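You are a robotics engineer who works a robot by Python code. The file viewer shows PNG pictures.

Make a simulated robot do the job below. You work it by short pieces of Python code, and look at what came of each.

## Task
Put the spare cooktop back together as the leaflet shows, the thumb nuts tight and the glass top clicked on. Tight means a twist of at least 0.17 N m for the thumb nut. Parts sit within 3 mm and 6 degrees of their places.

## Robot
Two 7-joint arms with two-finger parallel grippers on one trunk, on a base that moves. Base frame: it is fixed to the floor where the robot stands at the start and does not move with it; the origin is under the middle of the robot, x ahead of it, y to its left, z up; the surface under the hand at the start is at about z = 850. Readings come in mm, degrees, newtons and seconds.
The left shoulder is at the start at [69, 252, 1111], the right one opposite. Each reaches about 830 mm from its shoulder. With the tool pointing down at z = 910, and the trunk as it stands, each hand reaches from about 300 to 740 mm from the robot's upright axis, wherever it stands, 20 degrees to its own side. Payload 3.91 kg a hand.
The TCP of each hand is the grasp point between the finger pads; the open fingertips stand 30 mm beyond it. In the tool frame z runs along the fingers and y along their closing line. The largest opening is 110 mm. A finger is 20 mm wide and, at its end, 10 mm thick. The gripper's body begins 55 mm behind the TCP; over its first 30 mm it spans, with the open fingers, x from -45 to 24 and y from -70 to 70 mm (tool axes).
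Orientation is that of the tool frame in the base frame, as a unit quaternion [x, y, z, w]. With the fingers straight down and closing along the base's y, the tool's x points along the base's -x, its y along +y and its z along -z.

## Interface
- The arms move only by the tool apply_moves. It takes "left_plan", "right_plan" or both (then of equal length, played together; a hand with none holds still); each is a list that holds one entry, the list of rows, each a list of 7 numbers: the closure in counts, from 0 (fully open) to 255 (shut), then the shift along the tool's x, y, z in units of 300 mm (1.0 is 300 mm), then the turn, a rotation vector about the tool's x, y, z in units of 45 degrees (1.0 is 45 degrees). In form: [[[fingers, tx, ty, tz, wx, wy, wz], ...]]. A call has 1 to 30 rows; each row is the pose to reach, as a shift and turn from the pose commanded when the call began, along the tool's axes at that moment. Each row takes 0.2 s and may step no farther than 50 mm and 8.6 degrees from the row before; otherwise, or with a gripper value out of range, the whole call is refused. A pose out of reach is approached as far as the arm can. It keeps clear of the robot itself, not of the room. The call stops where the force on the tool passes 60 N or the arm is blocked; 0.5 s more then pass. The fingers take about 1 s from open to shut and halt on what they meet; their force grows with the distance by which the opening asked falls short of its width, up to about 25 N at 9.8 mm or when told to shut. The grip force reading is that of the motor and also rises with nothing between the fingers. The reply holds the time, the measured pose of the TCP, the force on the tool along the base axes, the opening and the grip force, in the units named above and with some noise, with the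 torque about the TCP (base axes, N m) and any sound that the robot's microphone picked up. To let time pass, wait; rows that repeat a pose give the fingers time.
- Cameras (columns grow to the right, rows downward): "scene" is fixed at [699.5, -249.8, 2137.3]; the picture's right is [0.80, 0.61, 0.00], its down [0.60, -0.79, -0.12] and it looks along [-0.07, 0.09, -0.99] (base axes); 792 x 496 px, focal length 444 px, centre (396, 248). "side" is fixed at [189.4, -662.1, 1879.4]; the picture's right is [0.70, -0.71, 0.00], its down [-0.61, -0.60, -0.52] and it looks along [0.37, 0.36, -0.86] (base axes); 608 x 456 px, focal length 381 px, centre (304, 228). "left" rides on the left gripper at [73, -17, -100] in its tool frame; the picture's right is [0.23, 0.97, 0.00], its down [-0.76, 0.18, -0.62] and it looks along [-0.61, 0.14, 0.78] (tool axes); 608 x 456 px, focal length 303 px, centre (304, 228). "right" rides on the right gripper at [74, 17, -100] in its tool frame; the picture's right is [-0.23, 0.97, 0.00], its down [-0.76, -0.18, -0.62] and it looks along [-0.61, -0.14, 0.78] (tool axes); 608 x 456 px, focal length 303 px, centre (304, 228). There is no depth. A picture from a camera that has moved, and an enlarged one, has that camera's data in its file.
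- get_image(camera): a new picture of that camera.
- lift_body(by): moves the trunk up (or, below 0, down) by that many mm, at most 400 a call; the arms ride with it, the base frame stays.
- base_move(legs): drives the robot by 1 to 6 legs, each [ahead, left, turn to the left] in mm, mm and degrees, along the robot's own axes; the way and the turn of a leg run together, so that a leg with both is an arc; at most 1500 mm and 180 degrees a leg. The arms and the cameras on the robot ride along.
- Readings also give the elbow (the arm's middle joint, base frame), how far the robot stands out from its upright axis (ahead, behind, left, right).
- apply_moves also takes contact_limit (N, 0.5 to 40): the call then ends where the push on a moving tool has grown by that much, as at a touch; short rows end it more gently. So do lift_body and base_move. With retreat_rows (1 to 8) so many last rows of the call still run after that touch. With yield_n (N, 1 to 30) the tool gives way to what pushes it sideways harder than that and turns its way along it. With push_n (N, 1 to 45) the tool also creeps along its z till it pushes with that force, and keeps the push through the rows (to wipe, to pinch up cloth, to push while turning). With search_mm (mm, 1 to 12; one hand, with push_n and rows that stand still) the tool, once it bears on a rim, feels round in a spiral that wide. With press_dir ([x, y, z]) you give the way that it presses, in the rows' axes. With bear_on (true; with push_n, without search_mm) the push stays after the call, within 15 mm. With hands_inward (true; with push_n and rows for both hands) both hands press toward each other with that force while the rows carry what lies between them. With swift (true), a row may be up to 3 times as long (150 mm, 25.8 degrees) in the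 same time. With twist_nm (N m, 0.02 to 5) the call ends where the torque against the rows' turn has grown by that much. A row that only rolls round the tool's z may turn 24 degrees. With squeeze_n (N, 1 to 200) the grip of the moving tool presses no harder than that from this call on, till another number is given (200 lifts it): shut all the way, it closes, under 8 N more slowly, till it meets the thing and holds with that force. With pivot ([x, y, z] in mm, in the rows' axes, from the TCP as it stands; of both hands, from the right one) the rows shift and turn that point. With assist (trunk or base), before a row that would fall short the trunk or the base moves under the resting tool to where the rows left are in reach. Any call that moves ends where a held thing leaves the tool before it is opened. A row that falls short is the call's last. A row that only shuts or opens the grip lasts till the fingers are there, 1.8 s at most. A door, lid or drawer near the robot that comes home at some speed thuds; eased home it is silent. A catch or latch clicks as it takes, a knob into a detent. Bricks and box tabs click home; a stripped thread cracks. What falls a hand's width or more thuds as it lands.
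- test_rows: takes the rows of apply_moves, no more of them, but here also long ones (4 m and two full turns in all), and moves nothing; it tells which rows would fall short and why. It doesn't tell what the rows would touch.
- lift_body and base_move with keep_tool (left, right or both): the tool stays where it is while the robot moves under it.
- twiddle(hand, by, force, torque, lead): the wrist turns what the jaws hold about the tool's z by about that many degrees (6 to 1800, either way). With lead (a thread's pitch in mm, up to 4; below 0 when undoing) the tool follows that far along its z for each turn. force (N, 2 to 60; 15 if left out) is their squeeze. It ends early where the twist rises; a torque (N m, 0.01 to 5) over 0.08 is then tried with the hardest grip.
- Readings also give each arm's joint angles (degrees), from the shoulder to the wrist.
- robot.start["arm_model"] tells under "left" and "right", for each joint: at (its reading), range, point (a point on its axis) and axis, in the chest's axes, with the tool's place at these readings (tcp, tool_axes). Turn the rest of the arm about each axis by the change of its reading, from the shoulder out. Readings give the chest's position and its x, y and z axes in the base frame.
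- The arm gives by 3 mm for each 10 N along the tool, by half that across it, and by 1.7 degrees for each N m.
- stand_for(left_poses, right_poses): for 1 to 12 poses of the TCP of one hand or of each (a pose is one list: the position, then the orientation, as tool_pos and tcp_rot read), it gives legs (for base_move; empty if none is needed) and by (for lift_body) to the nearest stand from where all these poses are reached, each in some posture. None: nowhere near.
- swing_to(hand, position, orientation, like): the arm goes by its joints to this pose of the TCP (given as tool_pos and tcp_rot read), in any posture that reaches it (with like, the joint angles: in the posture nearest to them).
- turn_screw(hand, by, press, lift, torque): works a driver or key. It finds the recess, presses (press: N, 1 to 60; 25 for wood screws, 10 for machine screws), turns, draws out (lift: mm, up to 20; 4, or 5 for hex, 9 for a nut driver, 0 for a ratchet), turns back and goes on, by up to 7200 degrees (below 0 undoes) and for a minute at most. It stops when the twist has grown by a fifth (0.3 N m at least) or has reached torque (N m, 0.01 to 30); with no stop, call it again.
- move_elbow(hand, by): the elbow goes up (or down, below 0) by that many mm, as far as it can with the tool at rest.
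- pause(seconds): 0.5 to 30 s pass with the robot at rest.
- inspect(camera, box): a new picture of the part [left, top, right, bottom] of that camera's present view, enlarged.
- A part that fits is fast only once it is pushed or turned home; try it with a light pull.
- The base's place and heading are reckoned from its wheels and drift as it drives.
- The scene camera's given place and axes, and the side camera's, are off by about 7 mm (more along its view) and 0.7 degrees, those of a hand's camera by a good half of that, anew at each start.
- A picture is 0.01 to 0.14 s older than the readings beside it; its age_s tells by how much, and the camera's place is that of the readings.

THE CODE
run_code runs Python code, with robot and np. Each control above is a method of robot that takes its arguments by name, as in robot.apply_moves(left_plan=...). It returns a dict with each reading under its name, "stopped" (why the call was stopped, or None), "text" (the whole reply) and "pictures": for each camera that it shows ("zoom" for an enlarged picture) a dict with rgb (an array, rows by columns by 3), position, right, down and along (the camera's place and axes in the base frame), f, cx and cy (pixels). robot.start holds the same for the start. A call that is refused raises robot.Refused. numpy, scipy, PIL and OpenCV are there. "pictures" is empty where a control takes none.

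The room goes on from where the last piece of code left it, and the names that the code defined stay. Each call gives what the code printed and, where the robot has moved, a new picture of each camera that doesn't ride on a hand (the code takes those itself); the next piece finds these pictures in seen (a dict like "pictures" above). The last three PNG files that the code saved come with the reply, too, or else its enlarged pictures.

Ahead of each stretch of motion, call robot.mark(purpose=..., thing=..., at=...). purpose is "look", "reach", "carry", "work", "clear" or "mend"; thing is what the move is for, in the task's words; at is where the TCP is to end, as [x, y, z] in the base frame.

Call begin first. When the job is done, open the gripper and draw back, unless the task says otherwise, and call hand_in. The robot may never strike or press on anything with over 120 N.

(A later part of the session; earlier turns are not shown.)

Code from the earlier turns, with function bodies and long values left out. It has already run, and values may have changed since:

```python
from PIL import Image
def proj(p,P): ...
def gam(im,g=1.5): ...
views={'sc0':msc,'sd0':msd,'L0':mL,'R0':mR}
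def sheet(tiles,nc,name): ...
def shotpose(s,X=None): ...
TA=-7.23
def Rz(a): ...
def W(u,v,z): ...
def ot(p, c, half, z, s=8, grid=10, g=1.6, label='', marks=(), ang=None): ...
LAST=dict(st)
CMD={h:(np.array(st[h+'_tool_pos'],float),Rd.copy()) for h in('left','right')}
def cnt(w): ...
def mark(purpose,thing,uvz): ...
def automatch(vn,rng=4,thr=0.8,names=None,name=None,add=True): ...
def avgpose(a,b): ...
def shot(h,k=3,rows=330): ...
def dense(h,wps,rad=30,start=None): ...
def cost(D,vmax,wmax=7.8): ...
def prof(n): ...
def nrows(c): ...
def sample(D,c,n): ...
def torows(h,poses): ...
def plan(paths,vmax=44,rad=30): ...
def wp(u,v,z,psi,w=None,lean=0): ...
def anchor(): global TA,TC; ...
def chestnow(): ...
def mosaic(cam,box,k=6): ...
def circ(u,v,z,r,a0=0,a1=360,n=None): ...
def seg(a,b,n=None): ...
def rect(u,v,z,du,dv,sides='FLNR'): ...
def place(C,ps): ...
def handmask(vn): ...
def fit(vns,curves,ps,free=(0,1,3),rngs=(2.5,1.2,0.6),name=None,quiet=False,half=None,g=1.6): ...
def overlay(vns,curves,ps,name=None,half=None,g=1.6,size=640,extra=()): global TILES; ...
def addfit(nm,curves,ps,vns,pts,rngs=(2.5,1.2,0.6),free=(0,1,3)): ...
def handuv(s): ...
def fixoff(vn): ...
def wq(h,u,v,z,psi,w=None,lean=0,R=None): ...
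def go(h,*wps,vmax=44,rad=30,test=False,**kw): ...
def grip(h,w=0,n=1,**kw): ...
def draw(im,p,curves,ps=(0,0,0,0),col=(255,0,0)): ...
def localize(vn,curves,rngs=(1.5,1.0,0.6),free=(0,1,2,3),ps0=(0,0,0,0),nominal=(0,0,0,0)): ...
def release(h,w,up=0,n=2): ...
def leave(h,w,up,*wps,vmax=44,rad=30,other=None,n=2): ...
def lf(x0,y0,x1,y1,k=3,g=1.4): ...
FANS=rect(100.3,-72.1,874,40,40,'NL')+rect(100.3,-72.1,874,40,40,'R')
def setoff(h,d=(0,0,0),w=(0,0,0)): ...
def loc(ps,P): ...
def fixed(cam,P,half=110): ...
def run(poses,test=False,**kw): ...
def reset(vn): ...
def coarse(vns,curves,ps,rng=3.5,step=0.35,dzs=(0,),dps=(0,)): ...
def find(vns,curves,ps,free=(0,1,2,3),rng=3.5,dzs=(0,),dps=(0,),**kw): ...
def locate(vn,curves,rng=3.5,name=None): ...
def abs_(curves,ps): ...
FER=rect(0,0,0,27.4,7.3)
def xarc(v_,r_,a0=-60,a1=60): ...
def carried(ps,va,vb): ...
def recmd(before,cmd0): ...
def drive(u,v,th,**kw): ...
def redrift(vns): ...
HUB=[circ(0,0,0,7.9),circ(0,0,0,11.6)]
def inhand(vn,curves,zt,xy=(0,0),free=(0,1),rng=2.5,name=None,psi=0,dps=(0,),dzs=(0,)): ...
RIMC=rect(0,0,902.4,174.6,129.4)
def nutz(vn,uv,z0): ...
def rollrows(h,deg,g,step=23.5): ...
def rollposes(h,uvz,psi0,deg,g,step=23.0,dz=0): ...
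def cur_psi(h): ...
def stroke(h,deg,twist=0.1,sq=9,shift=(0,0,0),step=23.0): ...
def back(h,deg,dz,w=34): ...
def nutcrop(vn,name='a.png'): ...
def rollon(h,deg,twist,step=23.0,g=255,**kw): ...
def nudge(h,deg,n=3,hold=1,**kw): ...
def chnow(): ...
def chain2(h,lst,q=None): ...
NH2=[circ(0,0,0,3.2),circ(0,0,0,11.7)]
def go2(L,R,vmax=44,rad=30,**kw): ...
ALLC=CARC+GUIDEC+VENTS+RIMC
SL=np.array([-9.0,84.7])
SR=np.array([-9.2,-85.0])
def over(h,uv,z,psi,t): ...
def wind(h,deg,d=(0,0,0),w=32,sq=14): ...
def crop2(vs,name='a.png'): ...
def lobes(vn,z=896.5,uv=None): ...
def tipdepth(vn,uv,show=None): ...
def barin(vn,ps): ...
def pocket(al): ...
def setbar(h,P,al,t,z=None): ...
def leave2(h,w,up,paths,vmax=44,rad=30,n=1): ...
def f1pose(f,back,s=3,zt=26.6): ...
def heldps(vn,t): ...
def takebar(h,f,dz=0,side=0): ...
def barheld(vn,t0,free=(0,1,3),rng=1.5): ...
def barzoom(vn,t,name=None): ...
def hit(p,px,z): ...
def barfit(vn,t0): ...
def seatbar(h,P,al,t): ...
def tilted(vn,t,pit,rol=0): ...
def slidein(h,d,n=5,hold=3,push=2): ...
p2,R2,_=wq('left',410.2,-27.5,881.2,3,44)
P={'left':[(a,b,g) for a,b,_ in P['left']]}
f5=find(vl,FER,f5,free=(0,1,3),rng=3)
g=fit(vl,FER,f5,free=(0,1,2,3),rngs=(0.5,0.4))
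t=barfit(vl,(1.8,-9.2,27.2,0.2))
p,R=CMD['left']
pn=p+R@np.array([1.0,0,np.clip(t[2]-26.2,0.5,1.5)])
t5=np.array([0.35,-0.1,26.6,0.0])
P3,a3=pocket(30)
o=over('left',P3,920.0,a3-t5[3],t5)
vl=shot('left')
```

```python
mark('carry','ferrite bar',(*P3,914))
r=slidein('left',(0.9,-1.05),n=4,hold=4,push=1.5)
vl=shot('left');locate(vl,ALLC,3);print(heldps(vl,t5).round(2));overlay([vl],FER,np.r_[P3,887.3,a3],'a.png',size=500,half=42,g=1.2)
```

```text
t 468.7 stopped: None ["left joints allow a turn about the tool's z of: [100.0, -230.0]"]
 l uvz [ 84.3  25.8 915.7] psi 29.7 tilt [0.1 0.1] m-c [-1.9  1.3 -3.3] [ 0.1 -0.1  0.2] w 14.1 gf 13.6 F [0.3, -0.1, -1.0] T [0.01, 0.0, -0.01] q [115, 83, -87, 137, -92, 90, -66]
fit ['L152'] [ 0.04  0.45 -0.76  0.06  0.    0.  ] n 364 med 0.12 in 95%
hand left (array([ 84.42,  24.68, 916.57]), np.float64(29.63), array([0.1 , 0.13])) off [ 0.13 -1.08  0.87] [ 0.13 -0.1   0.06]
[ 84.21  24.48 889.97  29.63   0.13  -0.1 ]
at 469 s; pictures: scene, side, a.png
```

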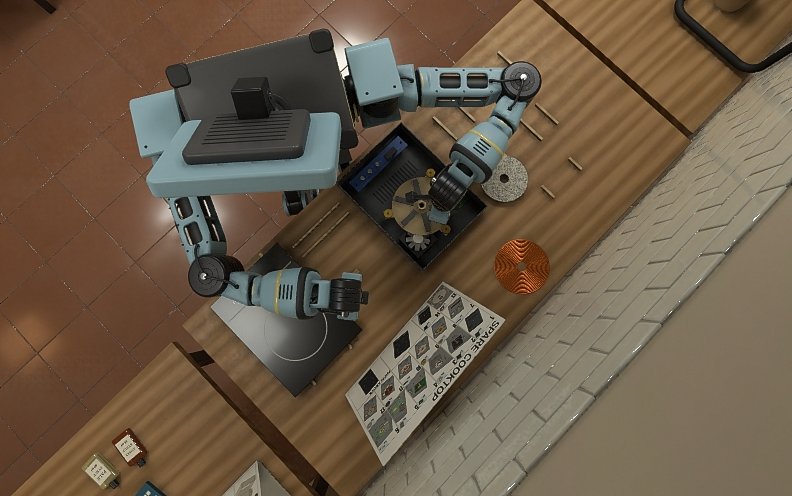

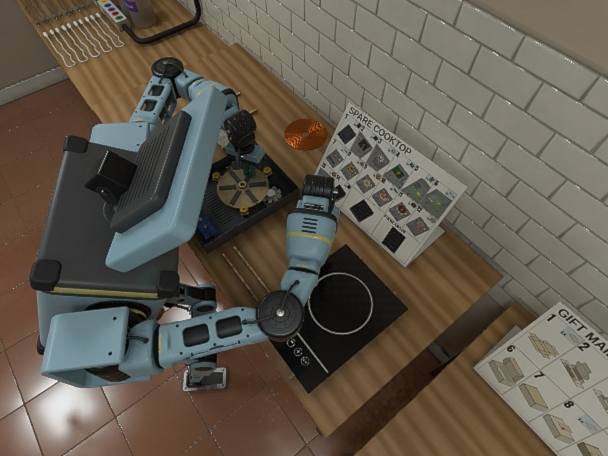

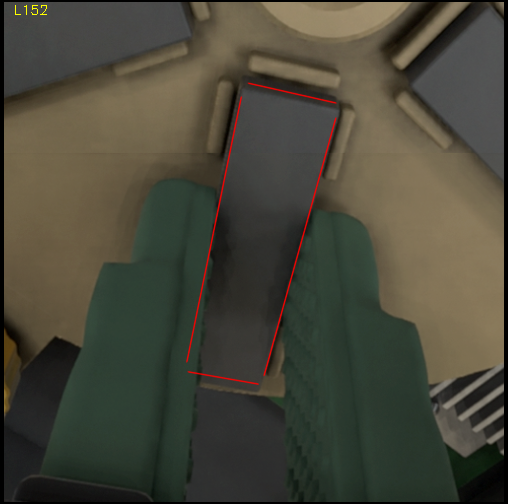

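```python
p,R=CMD['left'];d=Rz(TA)@np.array([-0.1,0.2,0])
r=run({'left':[(p+d+[0,0,-z],R,255) for z in (1.4,2.6)]},contact_limit=4)
vl=shot('left');locate(vl,ALLC,3);print(heldps(vl,t5).round(2));overlay([vl],FER,np.r_[P3,887.3,a3],'a.png',size=500,half=42,g=1.2)
# the coil and the hub, from the pictures so far
for v in ('L148','L149'):
    print(v)
    for z in (851,852,853,854):
        a=find(v,[circ(0,0,0,80.3)],(368.5,87.4,z,0),free=(0,1),rng=3,quiet=True);print(z,a[:2].round(2),end=' ')
    print()
sheet([ot('L149',(368.5,87.4),22,852,s=16,grid=5,g=1.3,marks=[circ(368.5,87.4,852,13.5)]),ot('L148',(368.5,87.4),22,852,s=16,grid=5,g=1.3,marks=[circ(368.5,87.4,852,13.5)])],2,'b.png')
print([(np.linalg.norm(c[0,:2]).round(2),c[0,2]) for c in HUB])
```

```text
t 469.4 stopped: None ["left joints allow a turn about the tool's z of: [100.0, -230.0]"]
 l uvz [ 86.6  25.5 915.2] psi 29.6 tilt [ 0.1 -0.1] m-c [ 2.3 -0.8  2.1] [-0.1 -0.1  0.1] w 14.1 gf 13.7 F [-0.2, 0.6, 2.4] T [-0.04, 0.09, 0.01] q [114, 83, -88, 137, -92, 89, -67]
fit ['L153'] [ 2.31 -0.28  0.23  0.2   0.    0.  ] n 344 med 0.12 in 92%
hand left (array([ 84.8 ,  25.18, 915.14]), np.float64(29.44), array([ 0.09, -0.04])) off [ 0.61 -0.78  2.04] [-0.04 -0.09 -0.13]
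[ 84.59  24.9  888.54  29.44  -0.04  -0.09]
L148
851 [369.14  87.81] 852 [368.32  87.43] 853 [367.43  86.92] 854 [366.66  86.44] 
L149
851 [369.58  88.19] 852 [368.71  86.83] 853 [367.79  86.22] 854 [366.87  85.53] 
[(np.float64(7.9), np.float64(0.0)), (np.float64(11.6), np.float64(0.0))]
at 469 s; pictures: scene, side, a.png, b.png
```

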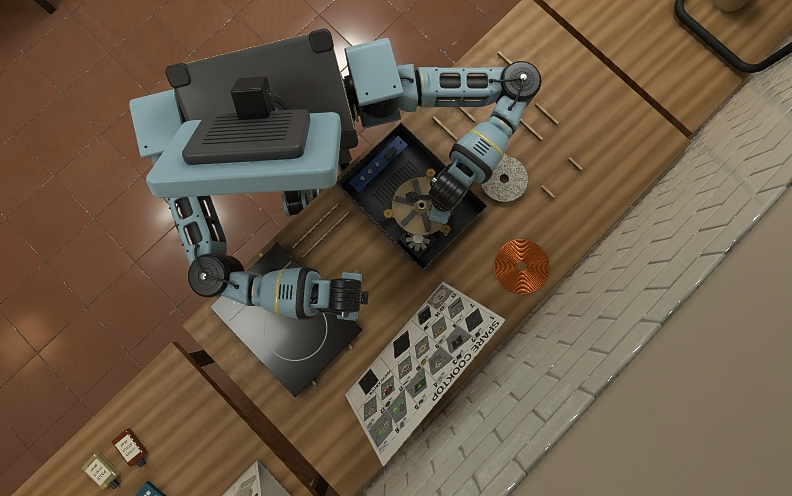

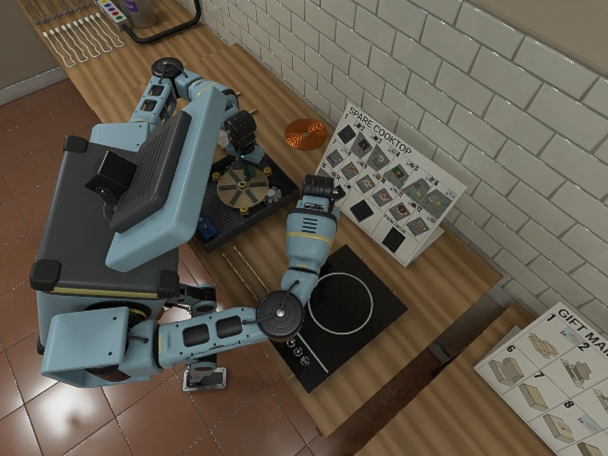

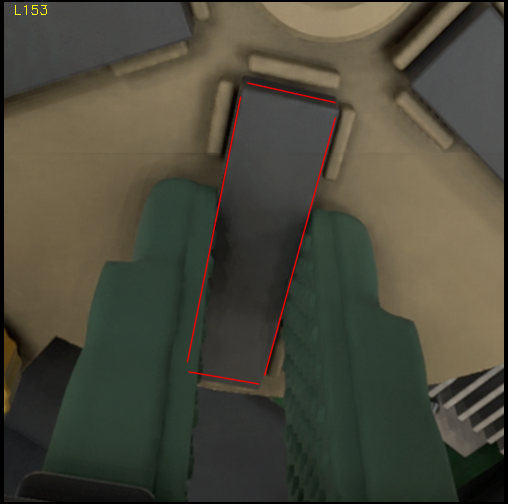

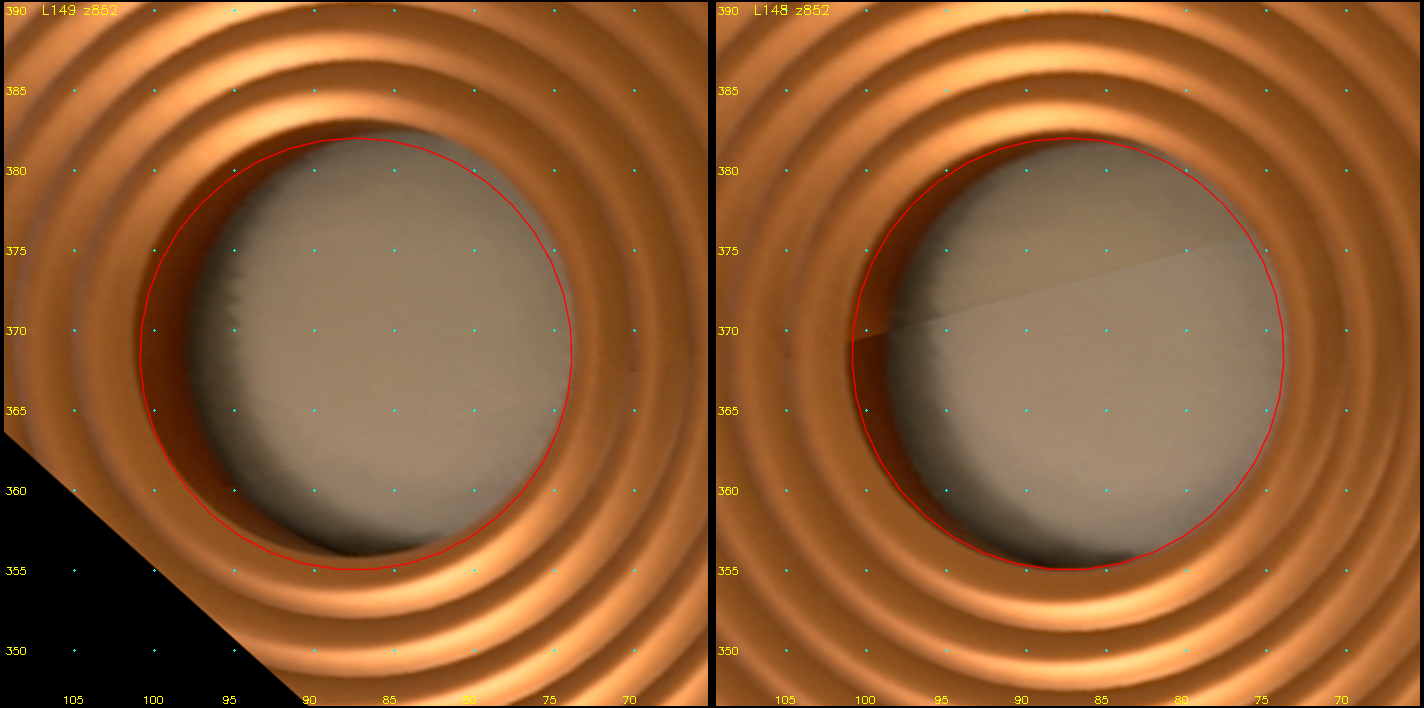

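```python
mark('clear','ferrite bar',(92,26,965))
r=leave2('left',23,0,{'left':[wq('left',85,25,945,29.6,23),wq('left',100,27,968,30,40)]},vmax=30,rad=10)
vl=shot('left');locate(vl,ALLC,3)
im=gam(views[vl]['rgb'],1.4).copy()
for al in range(30,360,60):
    P_,a_=pocket(al)
    try: f=fit(vl,FER,np.r_[P_,887.6,a_],free=(0,1,3),rngs=(1.0,0.6,0.45),quiet=True);print(al,(f[:2]-P_).round(2),round(f[3]-a_,2))
    except Exception as e: print(al,e)
    draw(im,views[vl],FER,np.r_[P_,887.6,a_])
Image.fromarray(im[0:760,380:1500]).save('a.png')
HUBP=find(vl,HUB,(40.64,0.12,894.7,0),free=(0,1,2),rng=1.5,dzs=(-1,0,1));print(HUBP)
for v in ('L151','L141','L107','L118','L123'):
    fit(v,HUB,(40.64,0.12,894.7,0),free=(0,1),rngs=(0.8,0.5))
fit([vl,'L151','L141','L107','L118','L123','L75'],HUB,(40.64,0.12,894.7,0),free=(0,1,2),rngs=(0.8,0.5))
overlay(['L151','L75'],HUB+[circ(0,0,-1.4,13)],(40.64,0.12,894.7,0),'b.png',size=500,half=18,g=1.3)
```

```text
t 471.0 stopped: None ["left joints allow a turn about the tool's z of: [100.0, -240.0]"]
 l uvz [100.8  28.  966.2] psi 30.1 tilt [ 0.1 -0.2] m-c [1.5 0.  0.2] [-0.3 -0.1 -0.1] w 40.3 gf 0.0 F [0.2, 0.7, 0.2] T [-0.01, 0.01, 0.01] q [119, 82, -81, 133, -84, 96, -68]
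fit ['L154'] [0.88 0.32 0.1  0.03 0.   0.  ] n 429 med 0.14 in 92%
hand left (array([100.58,  26.31, 966.42]), np.float64(30.03), array([ 0.04, -0.2 ])) off [ 1.19 -1.46  0.46] [-0.24 -0.13 -0.1 ]
30 [-0.06  0.22] -0.29
90 [-0.24  0.76] 0.1
150 [-0.23 -0.47] 1.33
210 [0. 0.] 0.0
270 [0. 0.] 0.0
330 [0.04 0.34] -0.55
fit ['L154'] [ 40.91  -0.75 906.41   0.     0.     0.  ] n 33 med 0.12 in 91%
[ 40.90922621  -0.75447003 906.41123351   0.           0.           0.        ]
fit ['L151'] [ 41.11   0.07 894.7    0.     0.     0.  ] n 36 med 0.19 in 86%
fit ['L141'] [ 41.05  -0.31 894.7    0.     0.     0.  ] n 36 med 0.17 in 86%
fit ['L107'] [ 41.01   0.22 894.7    0.     0.     0.  ] n 36 med 0.16 in 89%
fit ['L118'] [ 40.41  -0.36 894.7    0.     0.     0.  ] n 29 med 0.12 in 93%
fit ['L123'] [ 40.82   0.09 894.7    0.     0.     0.  ] n 39 med 0.15 in 85%
fit ['L154', 'L151', 'L141', 'L107', 'L118', 'L123', 'L75'] [ 41.05   0.04 895.46   0.     0.     0.  ] n 227 med 0.18 in 82%
at 471 s; pictures: scene, side, a.png, b.png
```

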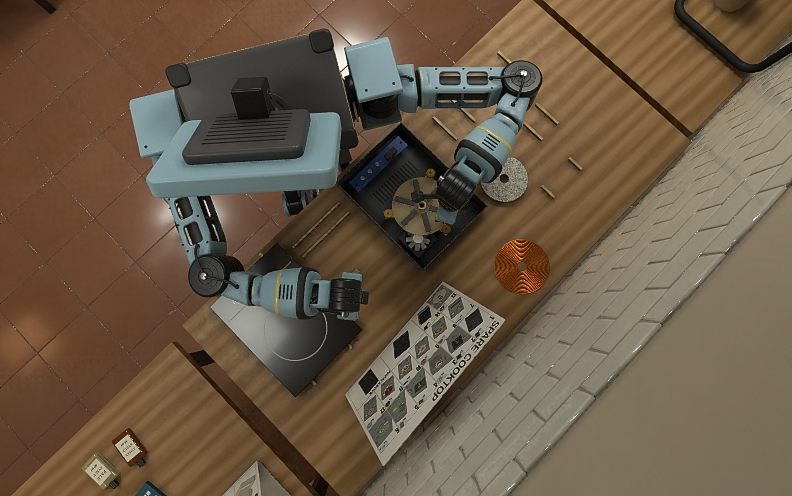

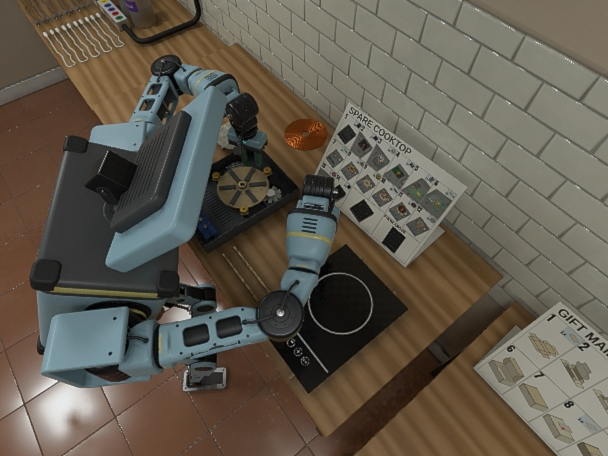

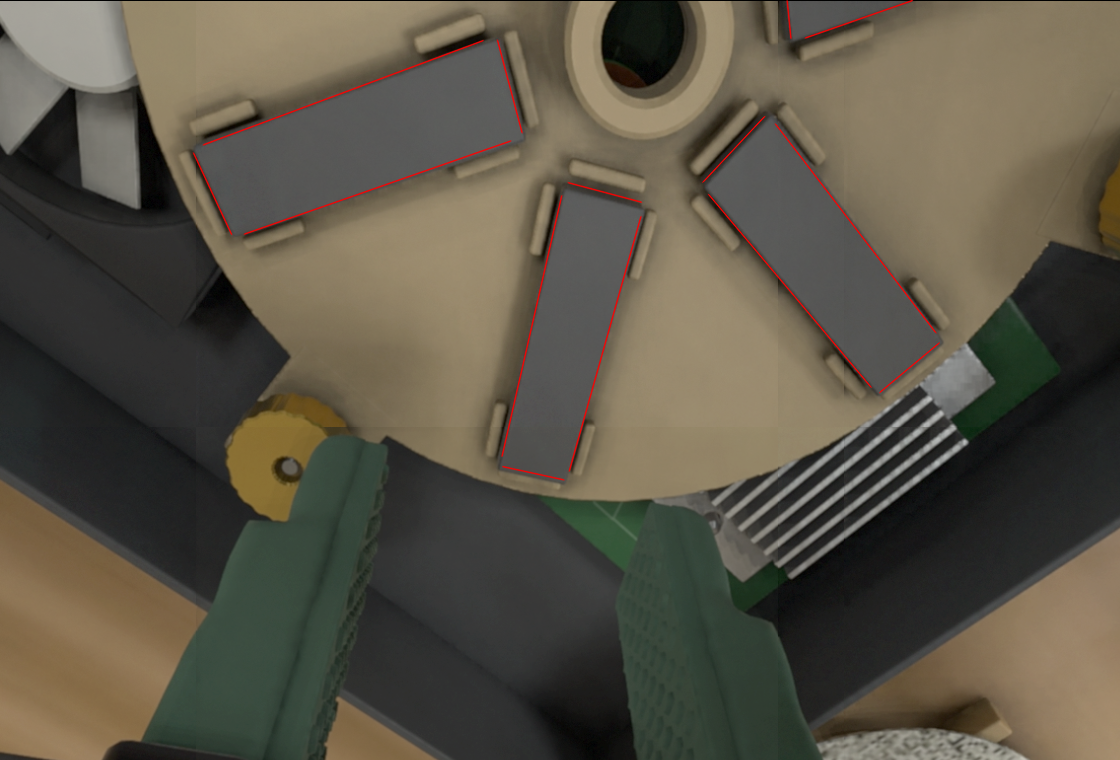

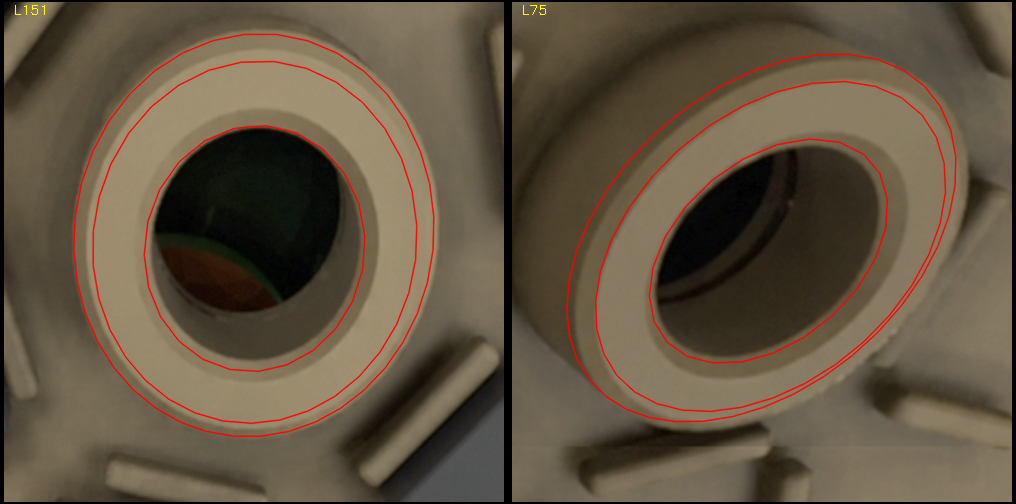

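```python
HUB2=[circ(0,0,0,8.6,n=40),circ(0,0,0,12.25,n=50)]
VH=['L151','L141','L107','L118','L123','L75','L76','L85']
hb=fit(VH,HUB2,(40.8,0.05,895.3,0),free=(0,1,2),rngs=(0.6,0.4))
for v in VH: fit(v,HUB2,hb,free=(0,1),rngs=(0.6,0.4))
overlay(['L151','L75'],HUB2+[circ(0,0,-1,13.2),circ(0,0,-1,7.6)],hb,'b.png',size=500,half=18,g=1.3)
E60=np.array([0.5,-0.866]);cc=np.array([368.6,87.3]);tcp=cc+44.6*E60
mark('reach','copper coil',(*tcp,905));setoff('left',(0,0,-0.3),(-0.2,0,-0.1))
r=go('left',(tcp[0]-25,tcp[1],962,30,79.3),(*tcp,935,30,79.3),(*tcp,900,30,79.3))
vl=shot('left');fixoff(vl)
COIL=[circ(0,0,0,80.3),circ(0,0,0,13.7,n=50)]
co=find(vl,COIL,(*cc,852,0),free=(0,1),rng=4);print(LAST['left_width'])
Image.fromarray(draw(gam(views[vl]['rgb'],1.2).copy(),views[vl],COIL,co)).save('a.png')
```

```text
fit ['L151', 'L141', 'L107', 'L118', 'L123', 'L75', 'L76', 'L85'] [ 40.59   0.03 895.93   0.     0.     0.  ] n 571 med 0.14 in 95%
fit ['L151'] [ 40.33   0.04 895.93   0.     0.     0.  ] n 79 med 0.13 in 100%
fit ['L141'] [ 40.41   0.21 895.93   0.     0.     0.  ] n 81 med 0.19 in 100%
fit ['L107'] [ 40.47  -0.08 895.93   0.     0.     0.  ] n 73 med 0.10 in 96%
fit ['L118'] [ 40.79   0.08 895.93   0.     0.     0.  ] n 68 med 0.12 in 96%
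fit ['L123'] [ 40.34   0.31 895.93   0.     0.     0.  ] n 78 med 0.11 in 100%
fit ['L75'] [ 40.58   0.02 895.93   0.     0.     0.  ] n 79 med 0.13 in 99%
fit ['L76'] [ 40.58  -0.   895.93   0.     0.     0.  ] n 83 med 0.13 in 98%
fit ['L85'] [ 40.59  -0.29 895.93   0.     0.     0.  ] n 80 med 0.12 in 98%
t 473.6 stopped: None ["left joints allow a turn about the tool's z of: [50.0, -290.0]"]
 l uvz [393.5  48.  901.3] psi 30.2 tilt [-0.   0.1] m-c [ 2.5 -1.   1. ] [-0.1  0.   0.1] w 79.1 gf 0.1 F [-0.1, -0.5, -0.8] T [-0.02, 0.03, 0.01] q [114, 53, -84, 55, -93, 90, -118]
hand left (array([393.43,  47.17, 901.32]), np.float64(30.19), array([-0.05,  0.1 ])) off [ 2.53 -1.51  1.02] [-0.1   0.05  0.09]
fit ['L155'] [368.62  87.92 852.     0.     0.     0.  ] n 228 med 0.06 in 100%
79.1
at 474 s; pictures: scene, side, b.png, a.png
```

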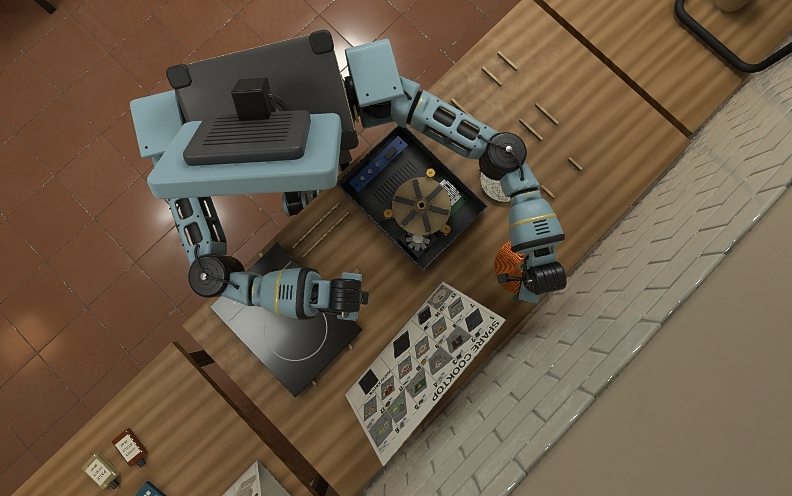

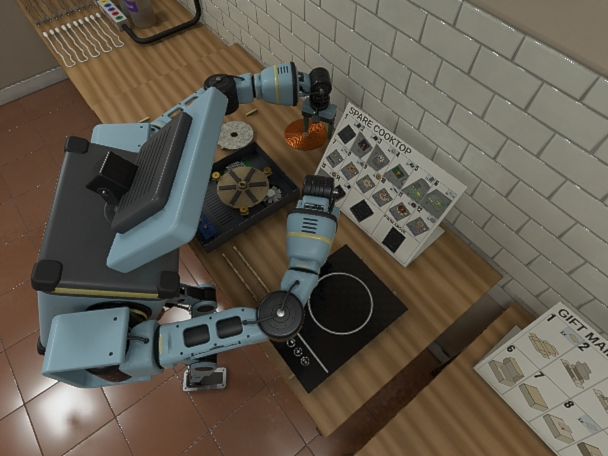

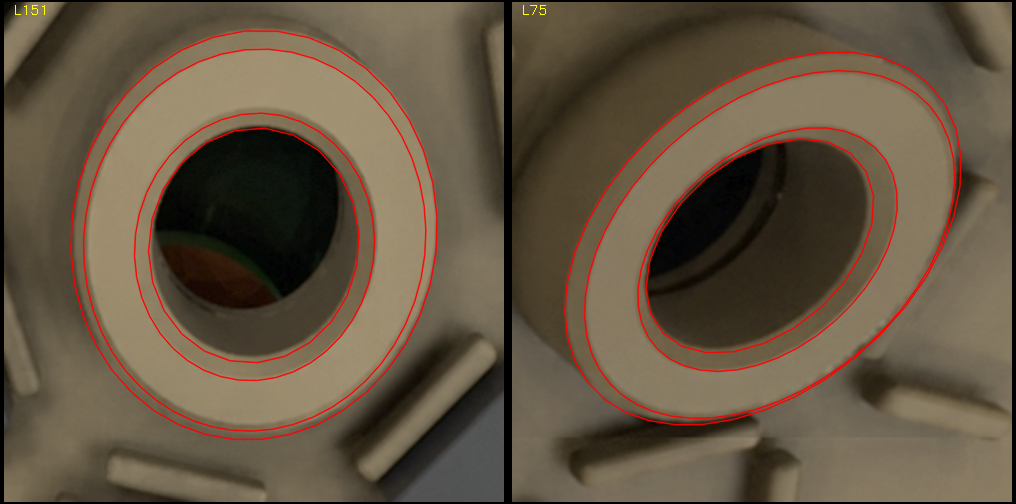

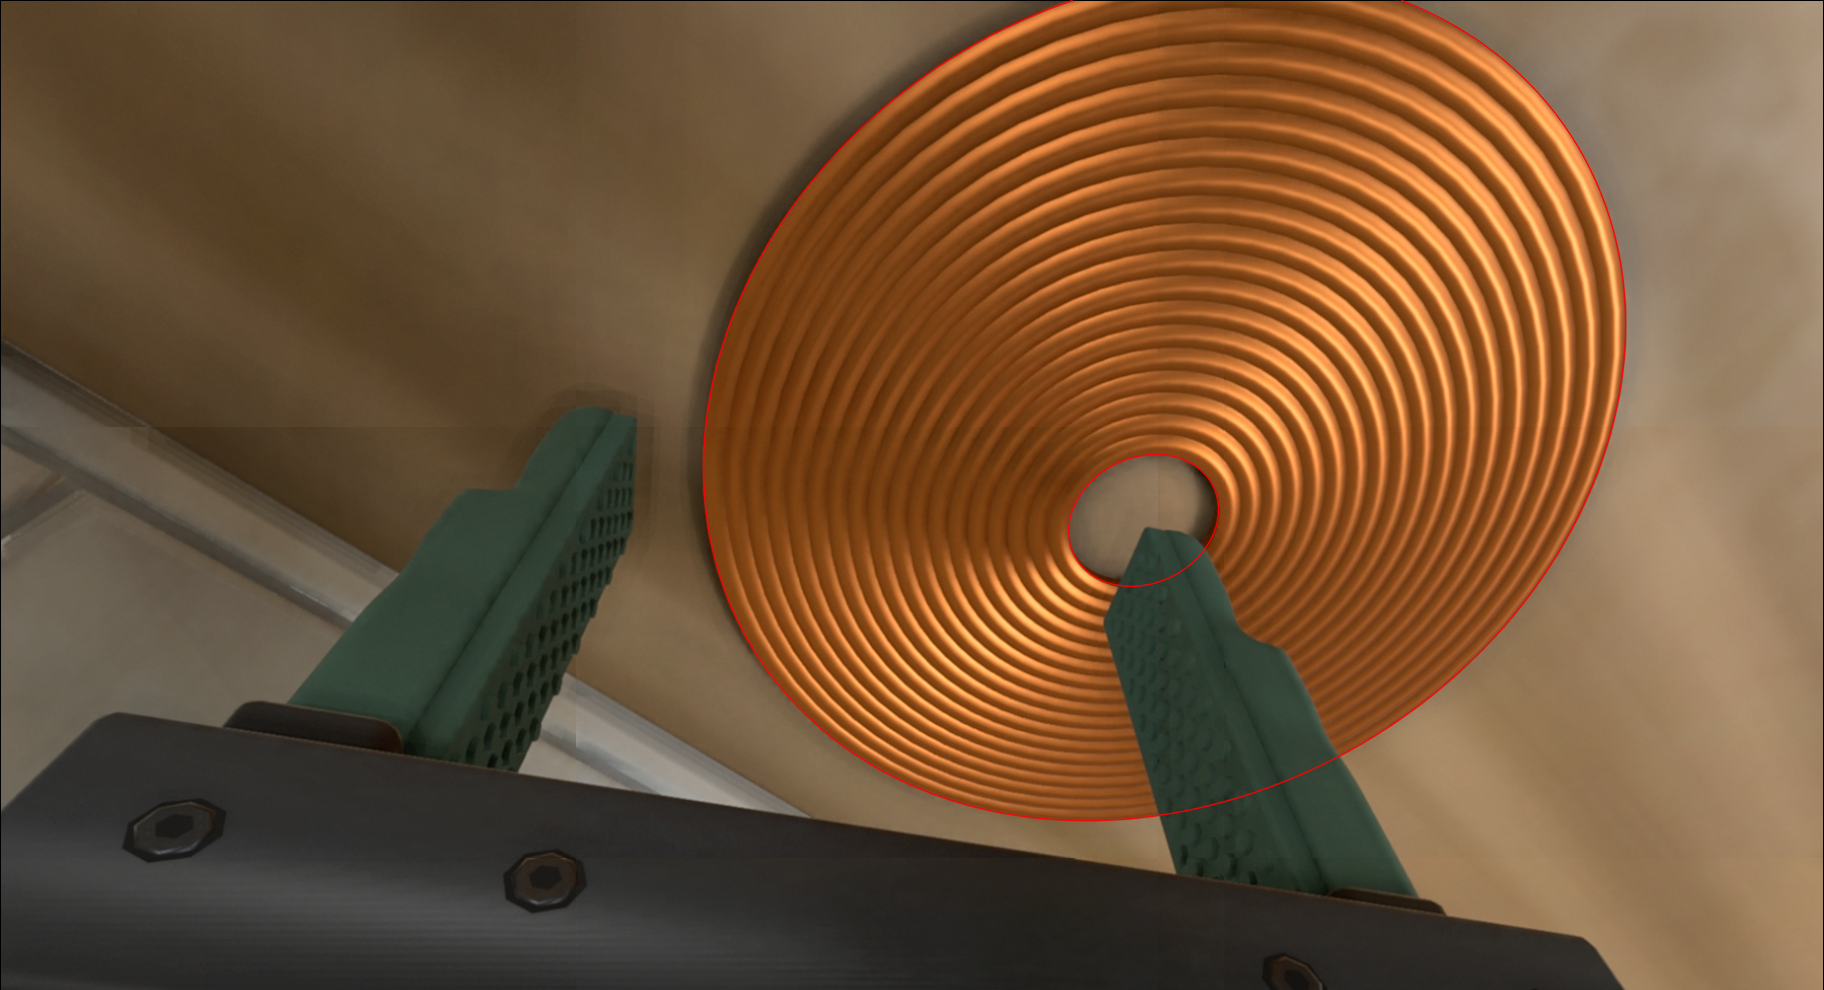

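```python
cc=co[:2];tcp=cc+44.7*E60
mark('reach','copper coil',(*tcp,880))
r=go('left',(*tcp,888,30),(*tcp,878.5,30),vmax=5,rad=1,contact_limit=3)
vl=shot('left');fixoff(vl);co=find(vl,COIL,co,free=(0,1),rng=3);g=fit(vl,COIL,co,free=(0,1,2),rngs=(0.6,0.45));p,R=shotpose(vl.lower());print(((W(*co[:3])-p)@R).round(2),((W(*g[:3])-p)@R).round(2))
Image.fromarray(draw(gam(views[vl]['rgb'],1.2).copy(),views[vl],COIL,co)[250:800,450:1450]).save('a.png')
```

```text
t 475.9 stopped: stopped in row 7 (left hand): the force on the tool changed by as much as was asked; the commanded pose now lies on the row's line, as far along as the tool got ["left joints allow a turn about the tool's z of: [50.0, -290.0]", "stopped in row 7 (left hand): the force on the tool changed by as much as was asked; the commanded pose now lies on the row's line, as far along as the tool got"]
 l uvz [389.8  49.3 880.3] psi 29.7 tilt [-0.1 -0. ] m-c [ 1.2 -1.6  2.8] [-0.1  0.2 -0.2] w 79.0 gf 0.1 F [0.0, 0.7, 0.9] T [0.01, 0.01, 0.02] q [112, 54, -85, 56, -93, 87, -118]
hand left (array([389.26,  49.12, 879.36]), np.float64(29.74), array([-0.12,  0.01])) off [ 0.81 -1.59 -0.94] [-0.09  0.17 -0.17]
fit ['L156'] [368.19  87.43 852.     0.     0.     0.  ] n 167 med 0.09 in 96%
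fit ['L156'] [368.07  87.46 851.57   0.     0.     0.  ] n 176 med 0.04 in 100%
[-0.76 43.68 27.41] [-0.67 43.76 27.84]
at 476 s; pictures: scene, side, a.png
```

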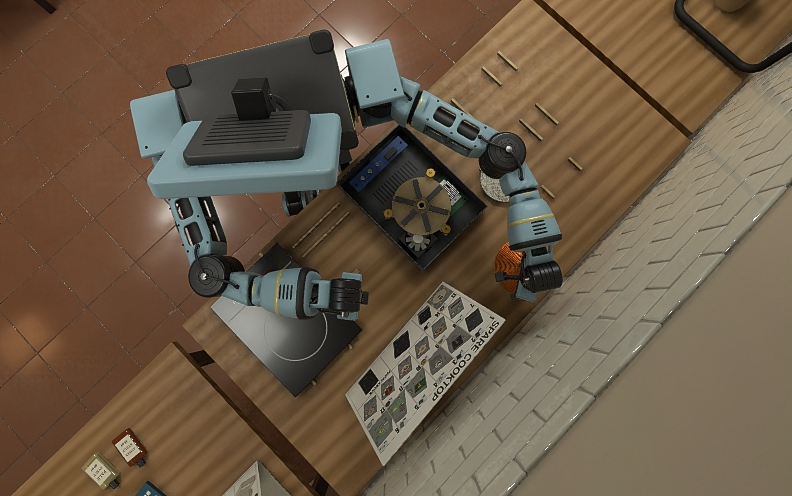

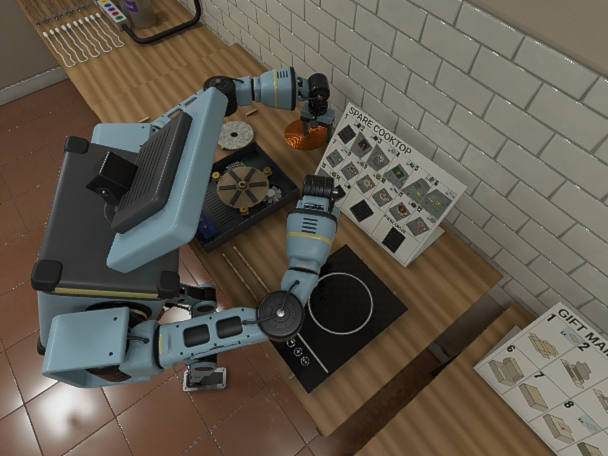

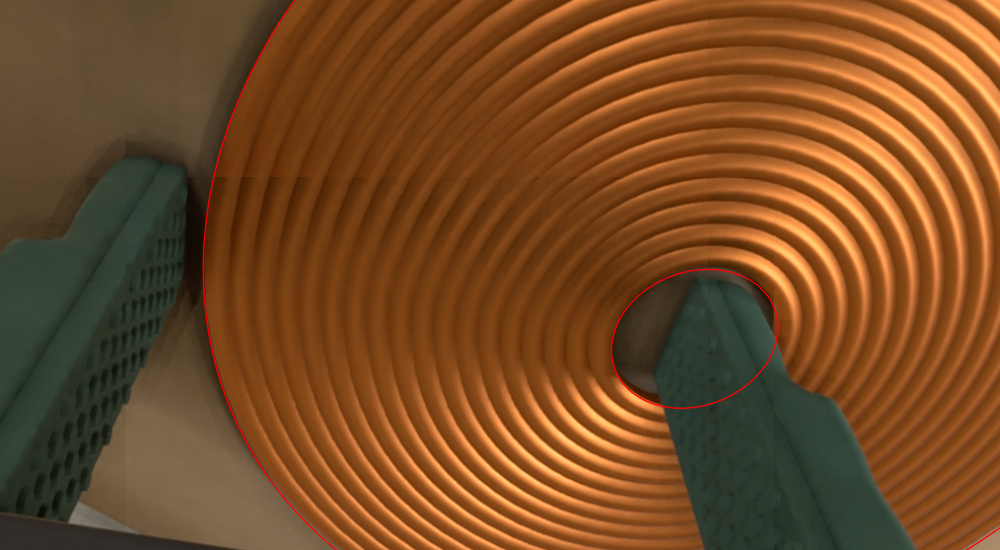

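```python
r=run({'left':[(*CMD['left'],255)]},squeeze_n=200)
def discin(vn,C,t0,free=(0,1,2,4,5),rng=2):
    t0=np.r_[t0[:3],0];p,R=shotpose(vn.lower());ps0=heldps(vn,t0);ps=fit(vn,C,coarse(vn,C,ps0,rng,step=0.3),free=free,rngs=(1.0,0.6,0.45),quiet=True)
    t=(W(*ps[:3])-p)@R;print('disc',ps.round(2),'in tool',t.round(2),'tilt in hand',(ps[4:]-ps0[4:]).round(2));return ps,t
v0=shot('left');fixoff(v0);ps,tco=discin(v0,COIL,(-0.3,44.7,27.8))
mark('carry','copper coil',(*tcp,895));p,R=CMD['left']
r=run({'left':[(p+[0,0,z],R,255) for z in (2,6,11,15)]})
vl=shot('left');ps,t=discin(vl,COIL,tco)
Image.fromarray(draw(gam(views[vl]['rgb'],1.2).copy(),views[vl],COIL,ps)[250:800,450:1450]).save('a.png')
```

```text
t 476.9 stopped: None ["left joints allow a turn about the tool's z of: [50.0, -290.0]"]
 l uvz [389.9  49.  880.3] psi 29.7 tilt [0. 0.] m-c [ 1.2 -1.9  0. ] [-0.1  0.1 -0.2] w 69.4 gf 25.2 F [-0.4, -0.4, -0.6] T [0.04, 0.01, -0.02] q [112, 54, -84, 56, -93, 87, -118]
hand left (array([389.3 ,  48.86, 879.35]), np.float64(29.76), array([-0.06,  0.01])) off [ 0.85 -1.86 -0.95] [-0.09  0.11 -0.15]
disc [367.65  87.83 851.52  29.76  -0.12   0.23] in tool [-0.57 44.56 27.86] tilt in hand [-0.13  0.17]
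t 478.1 stopped: None ["left joints allow a turn about the tool's z of: [50.0, -290.0]"]
 l uvz [390.8  49.1 894.8] psi 29.7 tilt [ 0.1 -0.1] m-c [ 2.1 -2.  -0.5] [-0.2 -0.1 -0.2] w 69.4 gf 25.0 F [0.2, -0.1, -2.4] T [-0.1, -0.06, 0.03] q [113, 54, -84, 56, -94, 89, -118]
disc [369.15  87.87 866.7   29.7   -0.21   0.18] in tool [-0.6  44.49 27.86] tilt in hand [-0.12  0.27]
at 478 s; pictures: scene, side, a.png
```

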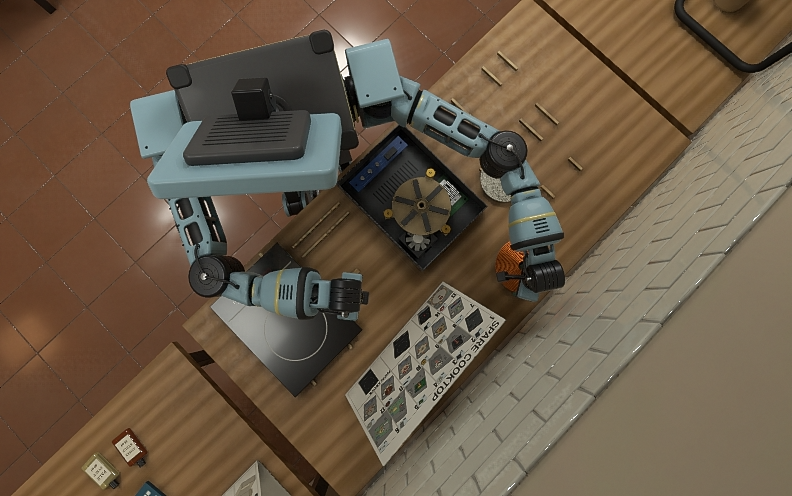

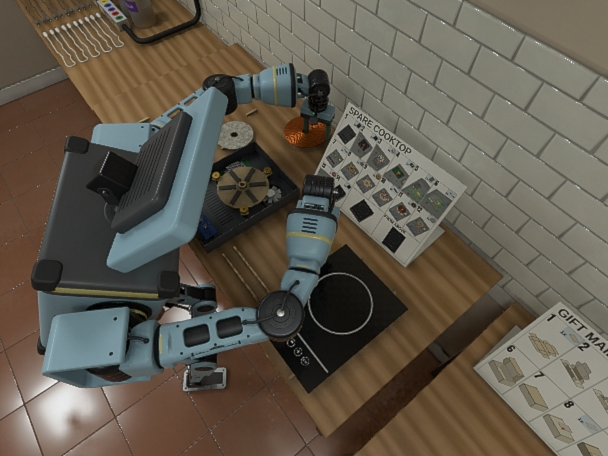

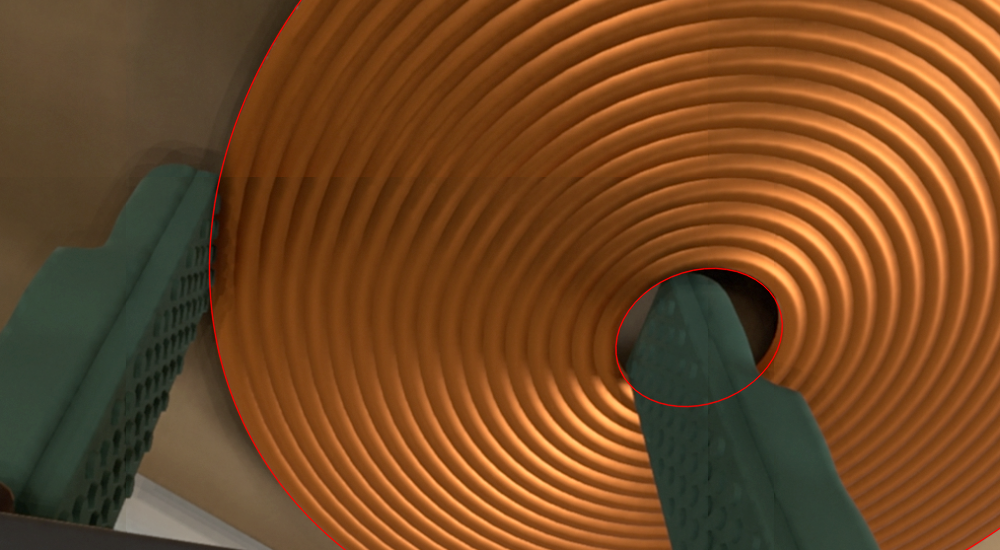

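```python
HB=np.array([40.55,0.05]);tco=np.array([-0.6,44.5,27.86]);o=over('left',HB,931.5,30,tco);print(o)
mark('carry','copper coil',o[:3]);setoff('left',(-0.5,-0.8,0.3),(-0.1,0,0))
r=go('left',(380,45,958,30),(o[0]+15,o[1]+5,958,30),(o[0],o[1],946,30),o,vmax=32,rad=22)
vl=shot('left')
NUTS=abs_(NH2,(*SL,896.7,0))+abs_(NH2,(*SR,896.7,0))+abs_(NH2,(137.8,-0.25,896.7,0))
Image.fromarray(gam(views[vl]['rgb'],1.3)).save('a.png');print(handuv(vl))
```

```text
(np.float64(62.28038475772934), np.float64(-38.788130468407516), 931.5, 30)
t 481.5 stopped: None ["left joints allow a turn about the tool's z of: [120.0, -220.0]"]
 l uvz [ 62.3 -38.9 931.5] psi 29.7 tilt [ 0.1 -0.1] m-c [-0.6 -0.9  0.3] [-0.2 -0.1 -0.3] w 69.4 gf 24.6 F [0.2, 0.4, -2.9] T [-0.09, -0.04, 0.01] q [111, 70, -80, 137, -90, 94, -53]
(array([ 63.09, -38.54, 931.48]), np.float64(29.73), array([ 0.1 , -0.14]))
at 481 s; pictures: scene, side, a.png
```

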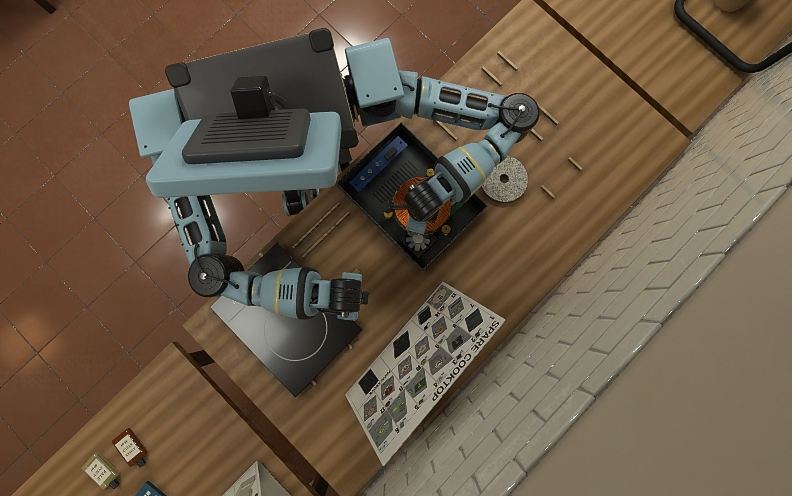

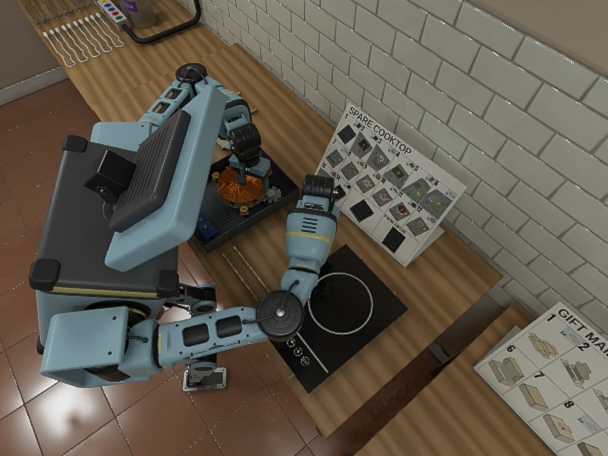

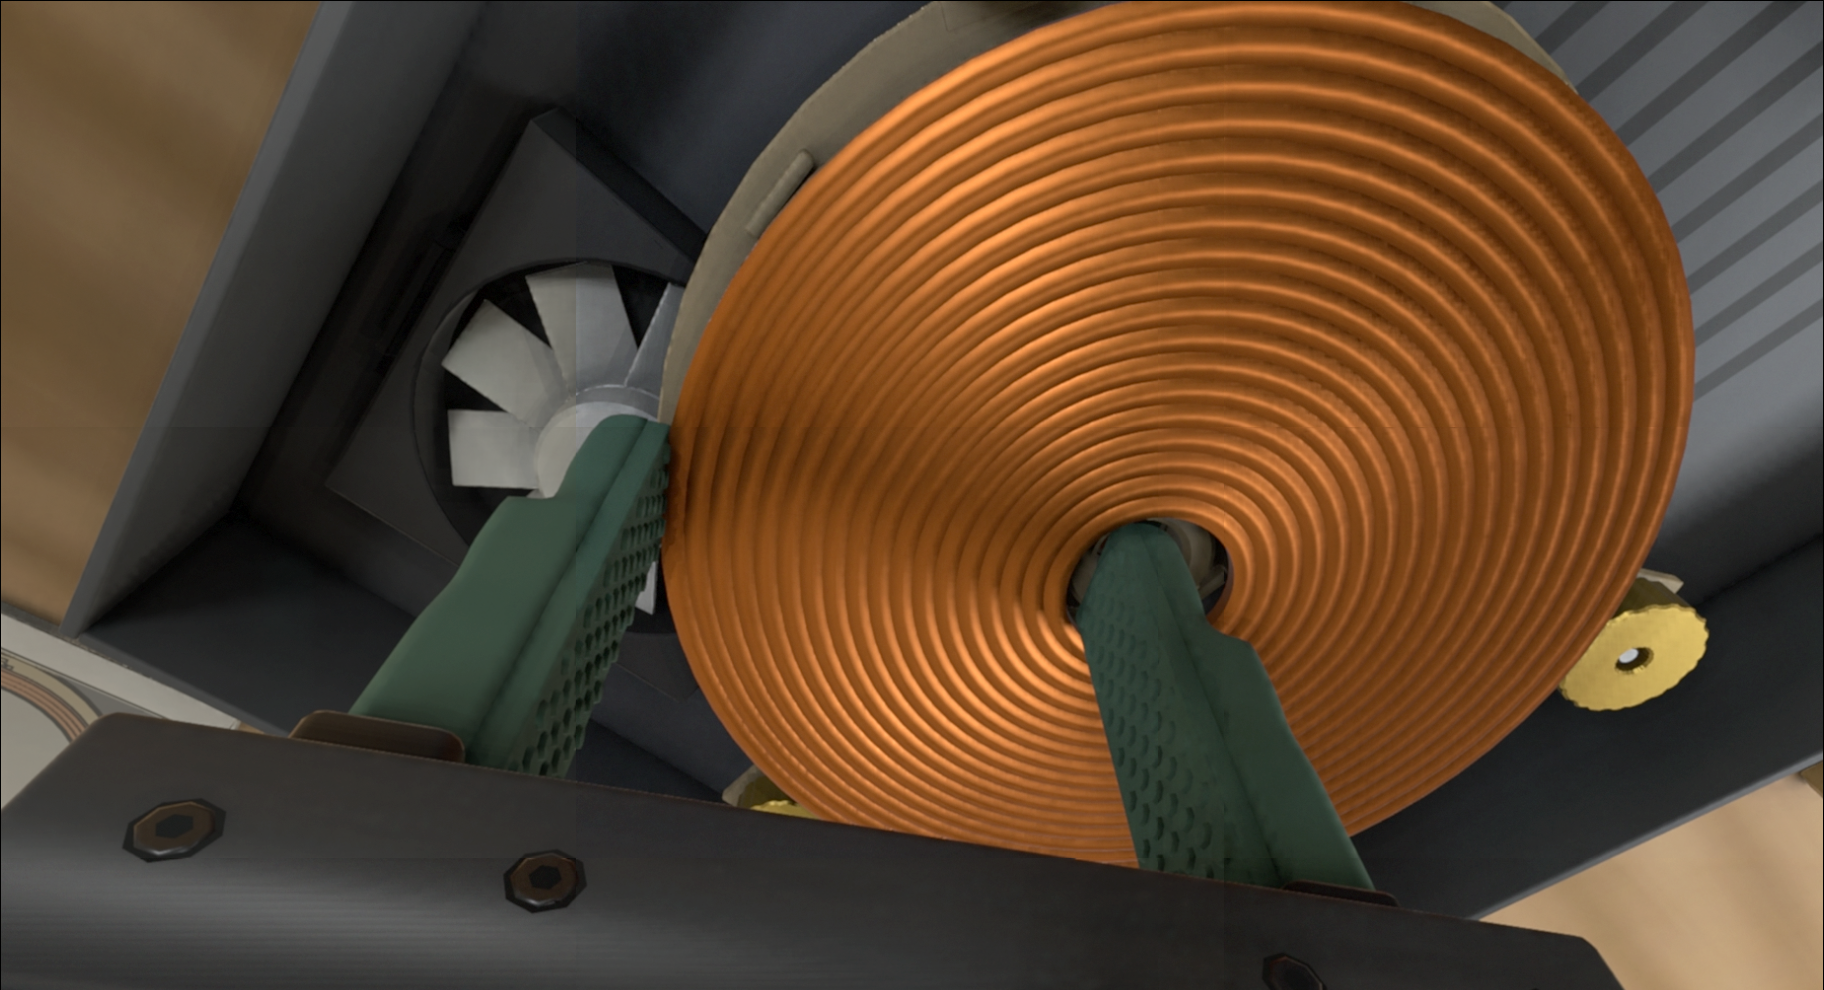

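```python
print([ (c[0].round(1),c[-1].round(1)) for c in RIMC]);print([(c[0].round(1),c[-1].round(1)) for c in FANS][:8])
LOC=['L75','L76','L77','L78','L80','L84','L85','R89','R91','L107','L109','R111','R113','R117','L118','L121','L123','L127','L134','L137','L141','L146','L151','L153','L154']
def visfit(vn,C,ps,free,rngs=(1.5,0.8,0.5)):
    try: return fit(vn,C,ps,free=free,rngs=rngs,quiet=True)
    except Exception as e: return None
def nvis(vn,C,ps=(0,0,0,0)):
    p=views[vn];P=place(np.vstack(C),ps);uv=proj(p,P);m=handmask(vn);H_,W_=m.shape
    ok=((P-p['position'])@p['along']>20)&(uv[:,0]>8)&(uv[:,0]<W_-8)&(uv[:,1]>8)&(uv[:,1]<H_-8);ok[ok]&=m[uv[ok,1].astype(int),uv[ok,0].astype(int)]==0;return ok.sum(),len(ok)
NP={}
for n,c in dict(L=SL,R=SR,F=(137.8,-0.25)).items():
    vs=[v for v in LOC if nvis(v,NH2,(*c,896.7,0))[0]>=nvis(v,NH2)[1]*0.95];print(n,vs)
    NP[n]=fit(vs,NH2,(*c,896.7,0),free=(0,1,2),rngs=(1.2,0.7,0.5))
    print([fit(v,NH2,NP[n],free=(0,1),rngs=(0.8,0.5),quiet=True)[:2].round(1).tolist() for v in vs])
```

```text
[(array([ 174.6, -119. ,  902.4]), array([174.6, 119. , 902.4])), (array([160.6, 129.4, 902.4]), array([-160.6,  129.4,  902.4])), (array([-174.6,  119. ,  902.4]), array([-174.6, -119. ,  902.4])), (array([-160.6, -129.4,  902.4]), array([ 160.6, -129.4,  902.4]))]
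[(array([ 60.3, -35.3, 874. ]), array([  60.3, -108.9,  874. ])), (array([137.1, -32.1, 874. ]), array([ 63.5, -32.1, 874. ])), (array([  63.5, -112.1,  874. ]), array([ 137.1, -112.1,  874. ]))]
L ['L75', 'L107', 'R117', 'L127', 'L151', 'L153', 'L154']
fit ['L75', 'L107', 'R117', 'L127', 'L151', 'L153', 'L154'] [ -8.83  84.9  896.24   0.     0.     0.  ] n 341 med 0.14 in 90%
[[-8.5, 84.5], [-8.8, 84.7], [-9.0, 85.0], [-8.3, 84.5], [-9.1, 84.8], [-8.9, 84.9], [-8.7, 85.0]]
R ['L75', 'L76', 'L84', 'L107', 'L109', 'R111', 'R113', 'R117', 'L134', 'L137']
fit ['L75', 'L76', 'L84', 'L107', 'L109', 'R111', 'R113', 'R117', 'L134', 'L137'] [ -9.06 -85.02 896.77   0.     0.     0.  ] n 458 med 0.13 in 90%
[[-9.5, -85.4], [-8.8, -85.4], [-9.1, -85.3], [-9.1, -85.1], [-8.8, -85.1], [-9.2, -85.0], [-9.1, -85.0], [-9.1, -84.8], [-9.1, -85.1], [-8.8, -84.9]]
F ['L151', 'L153']
fit ['L151', 'L153'] [135.47  -1.49 899.48   0.     0.     0.  ] n 105 med 0.10 in 92%
[[135.5, -1.3], [135.5, -1.6]]
at 481 s; pictures: none, as the robot has not moved
```

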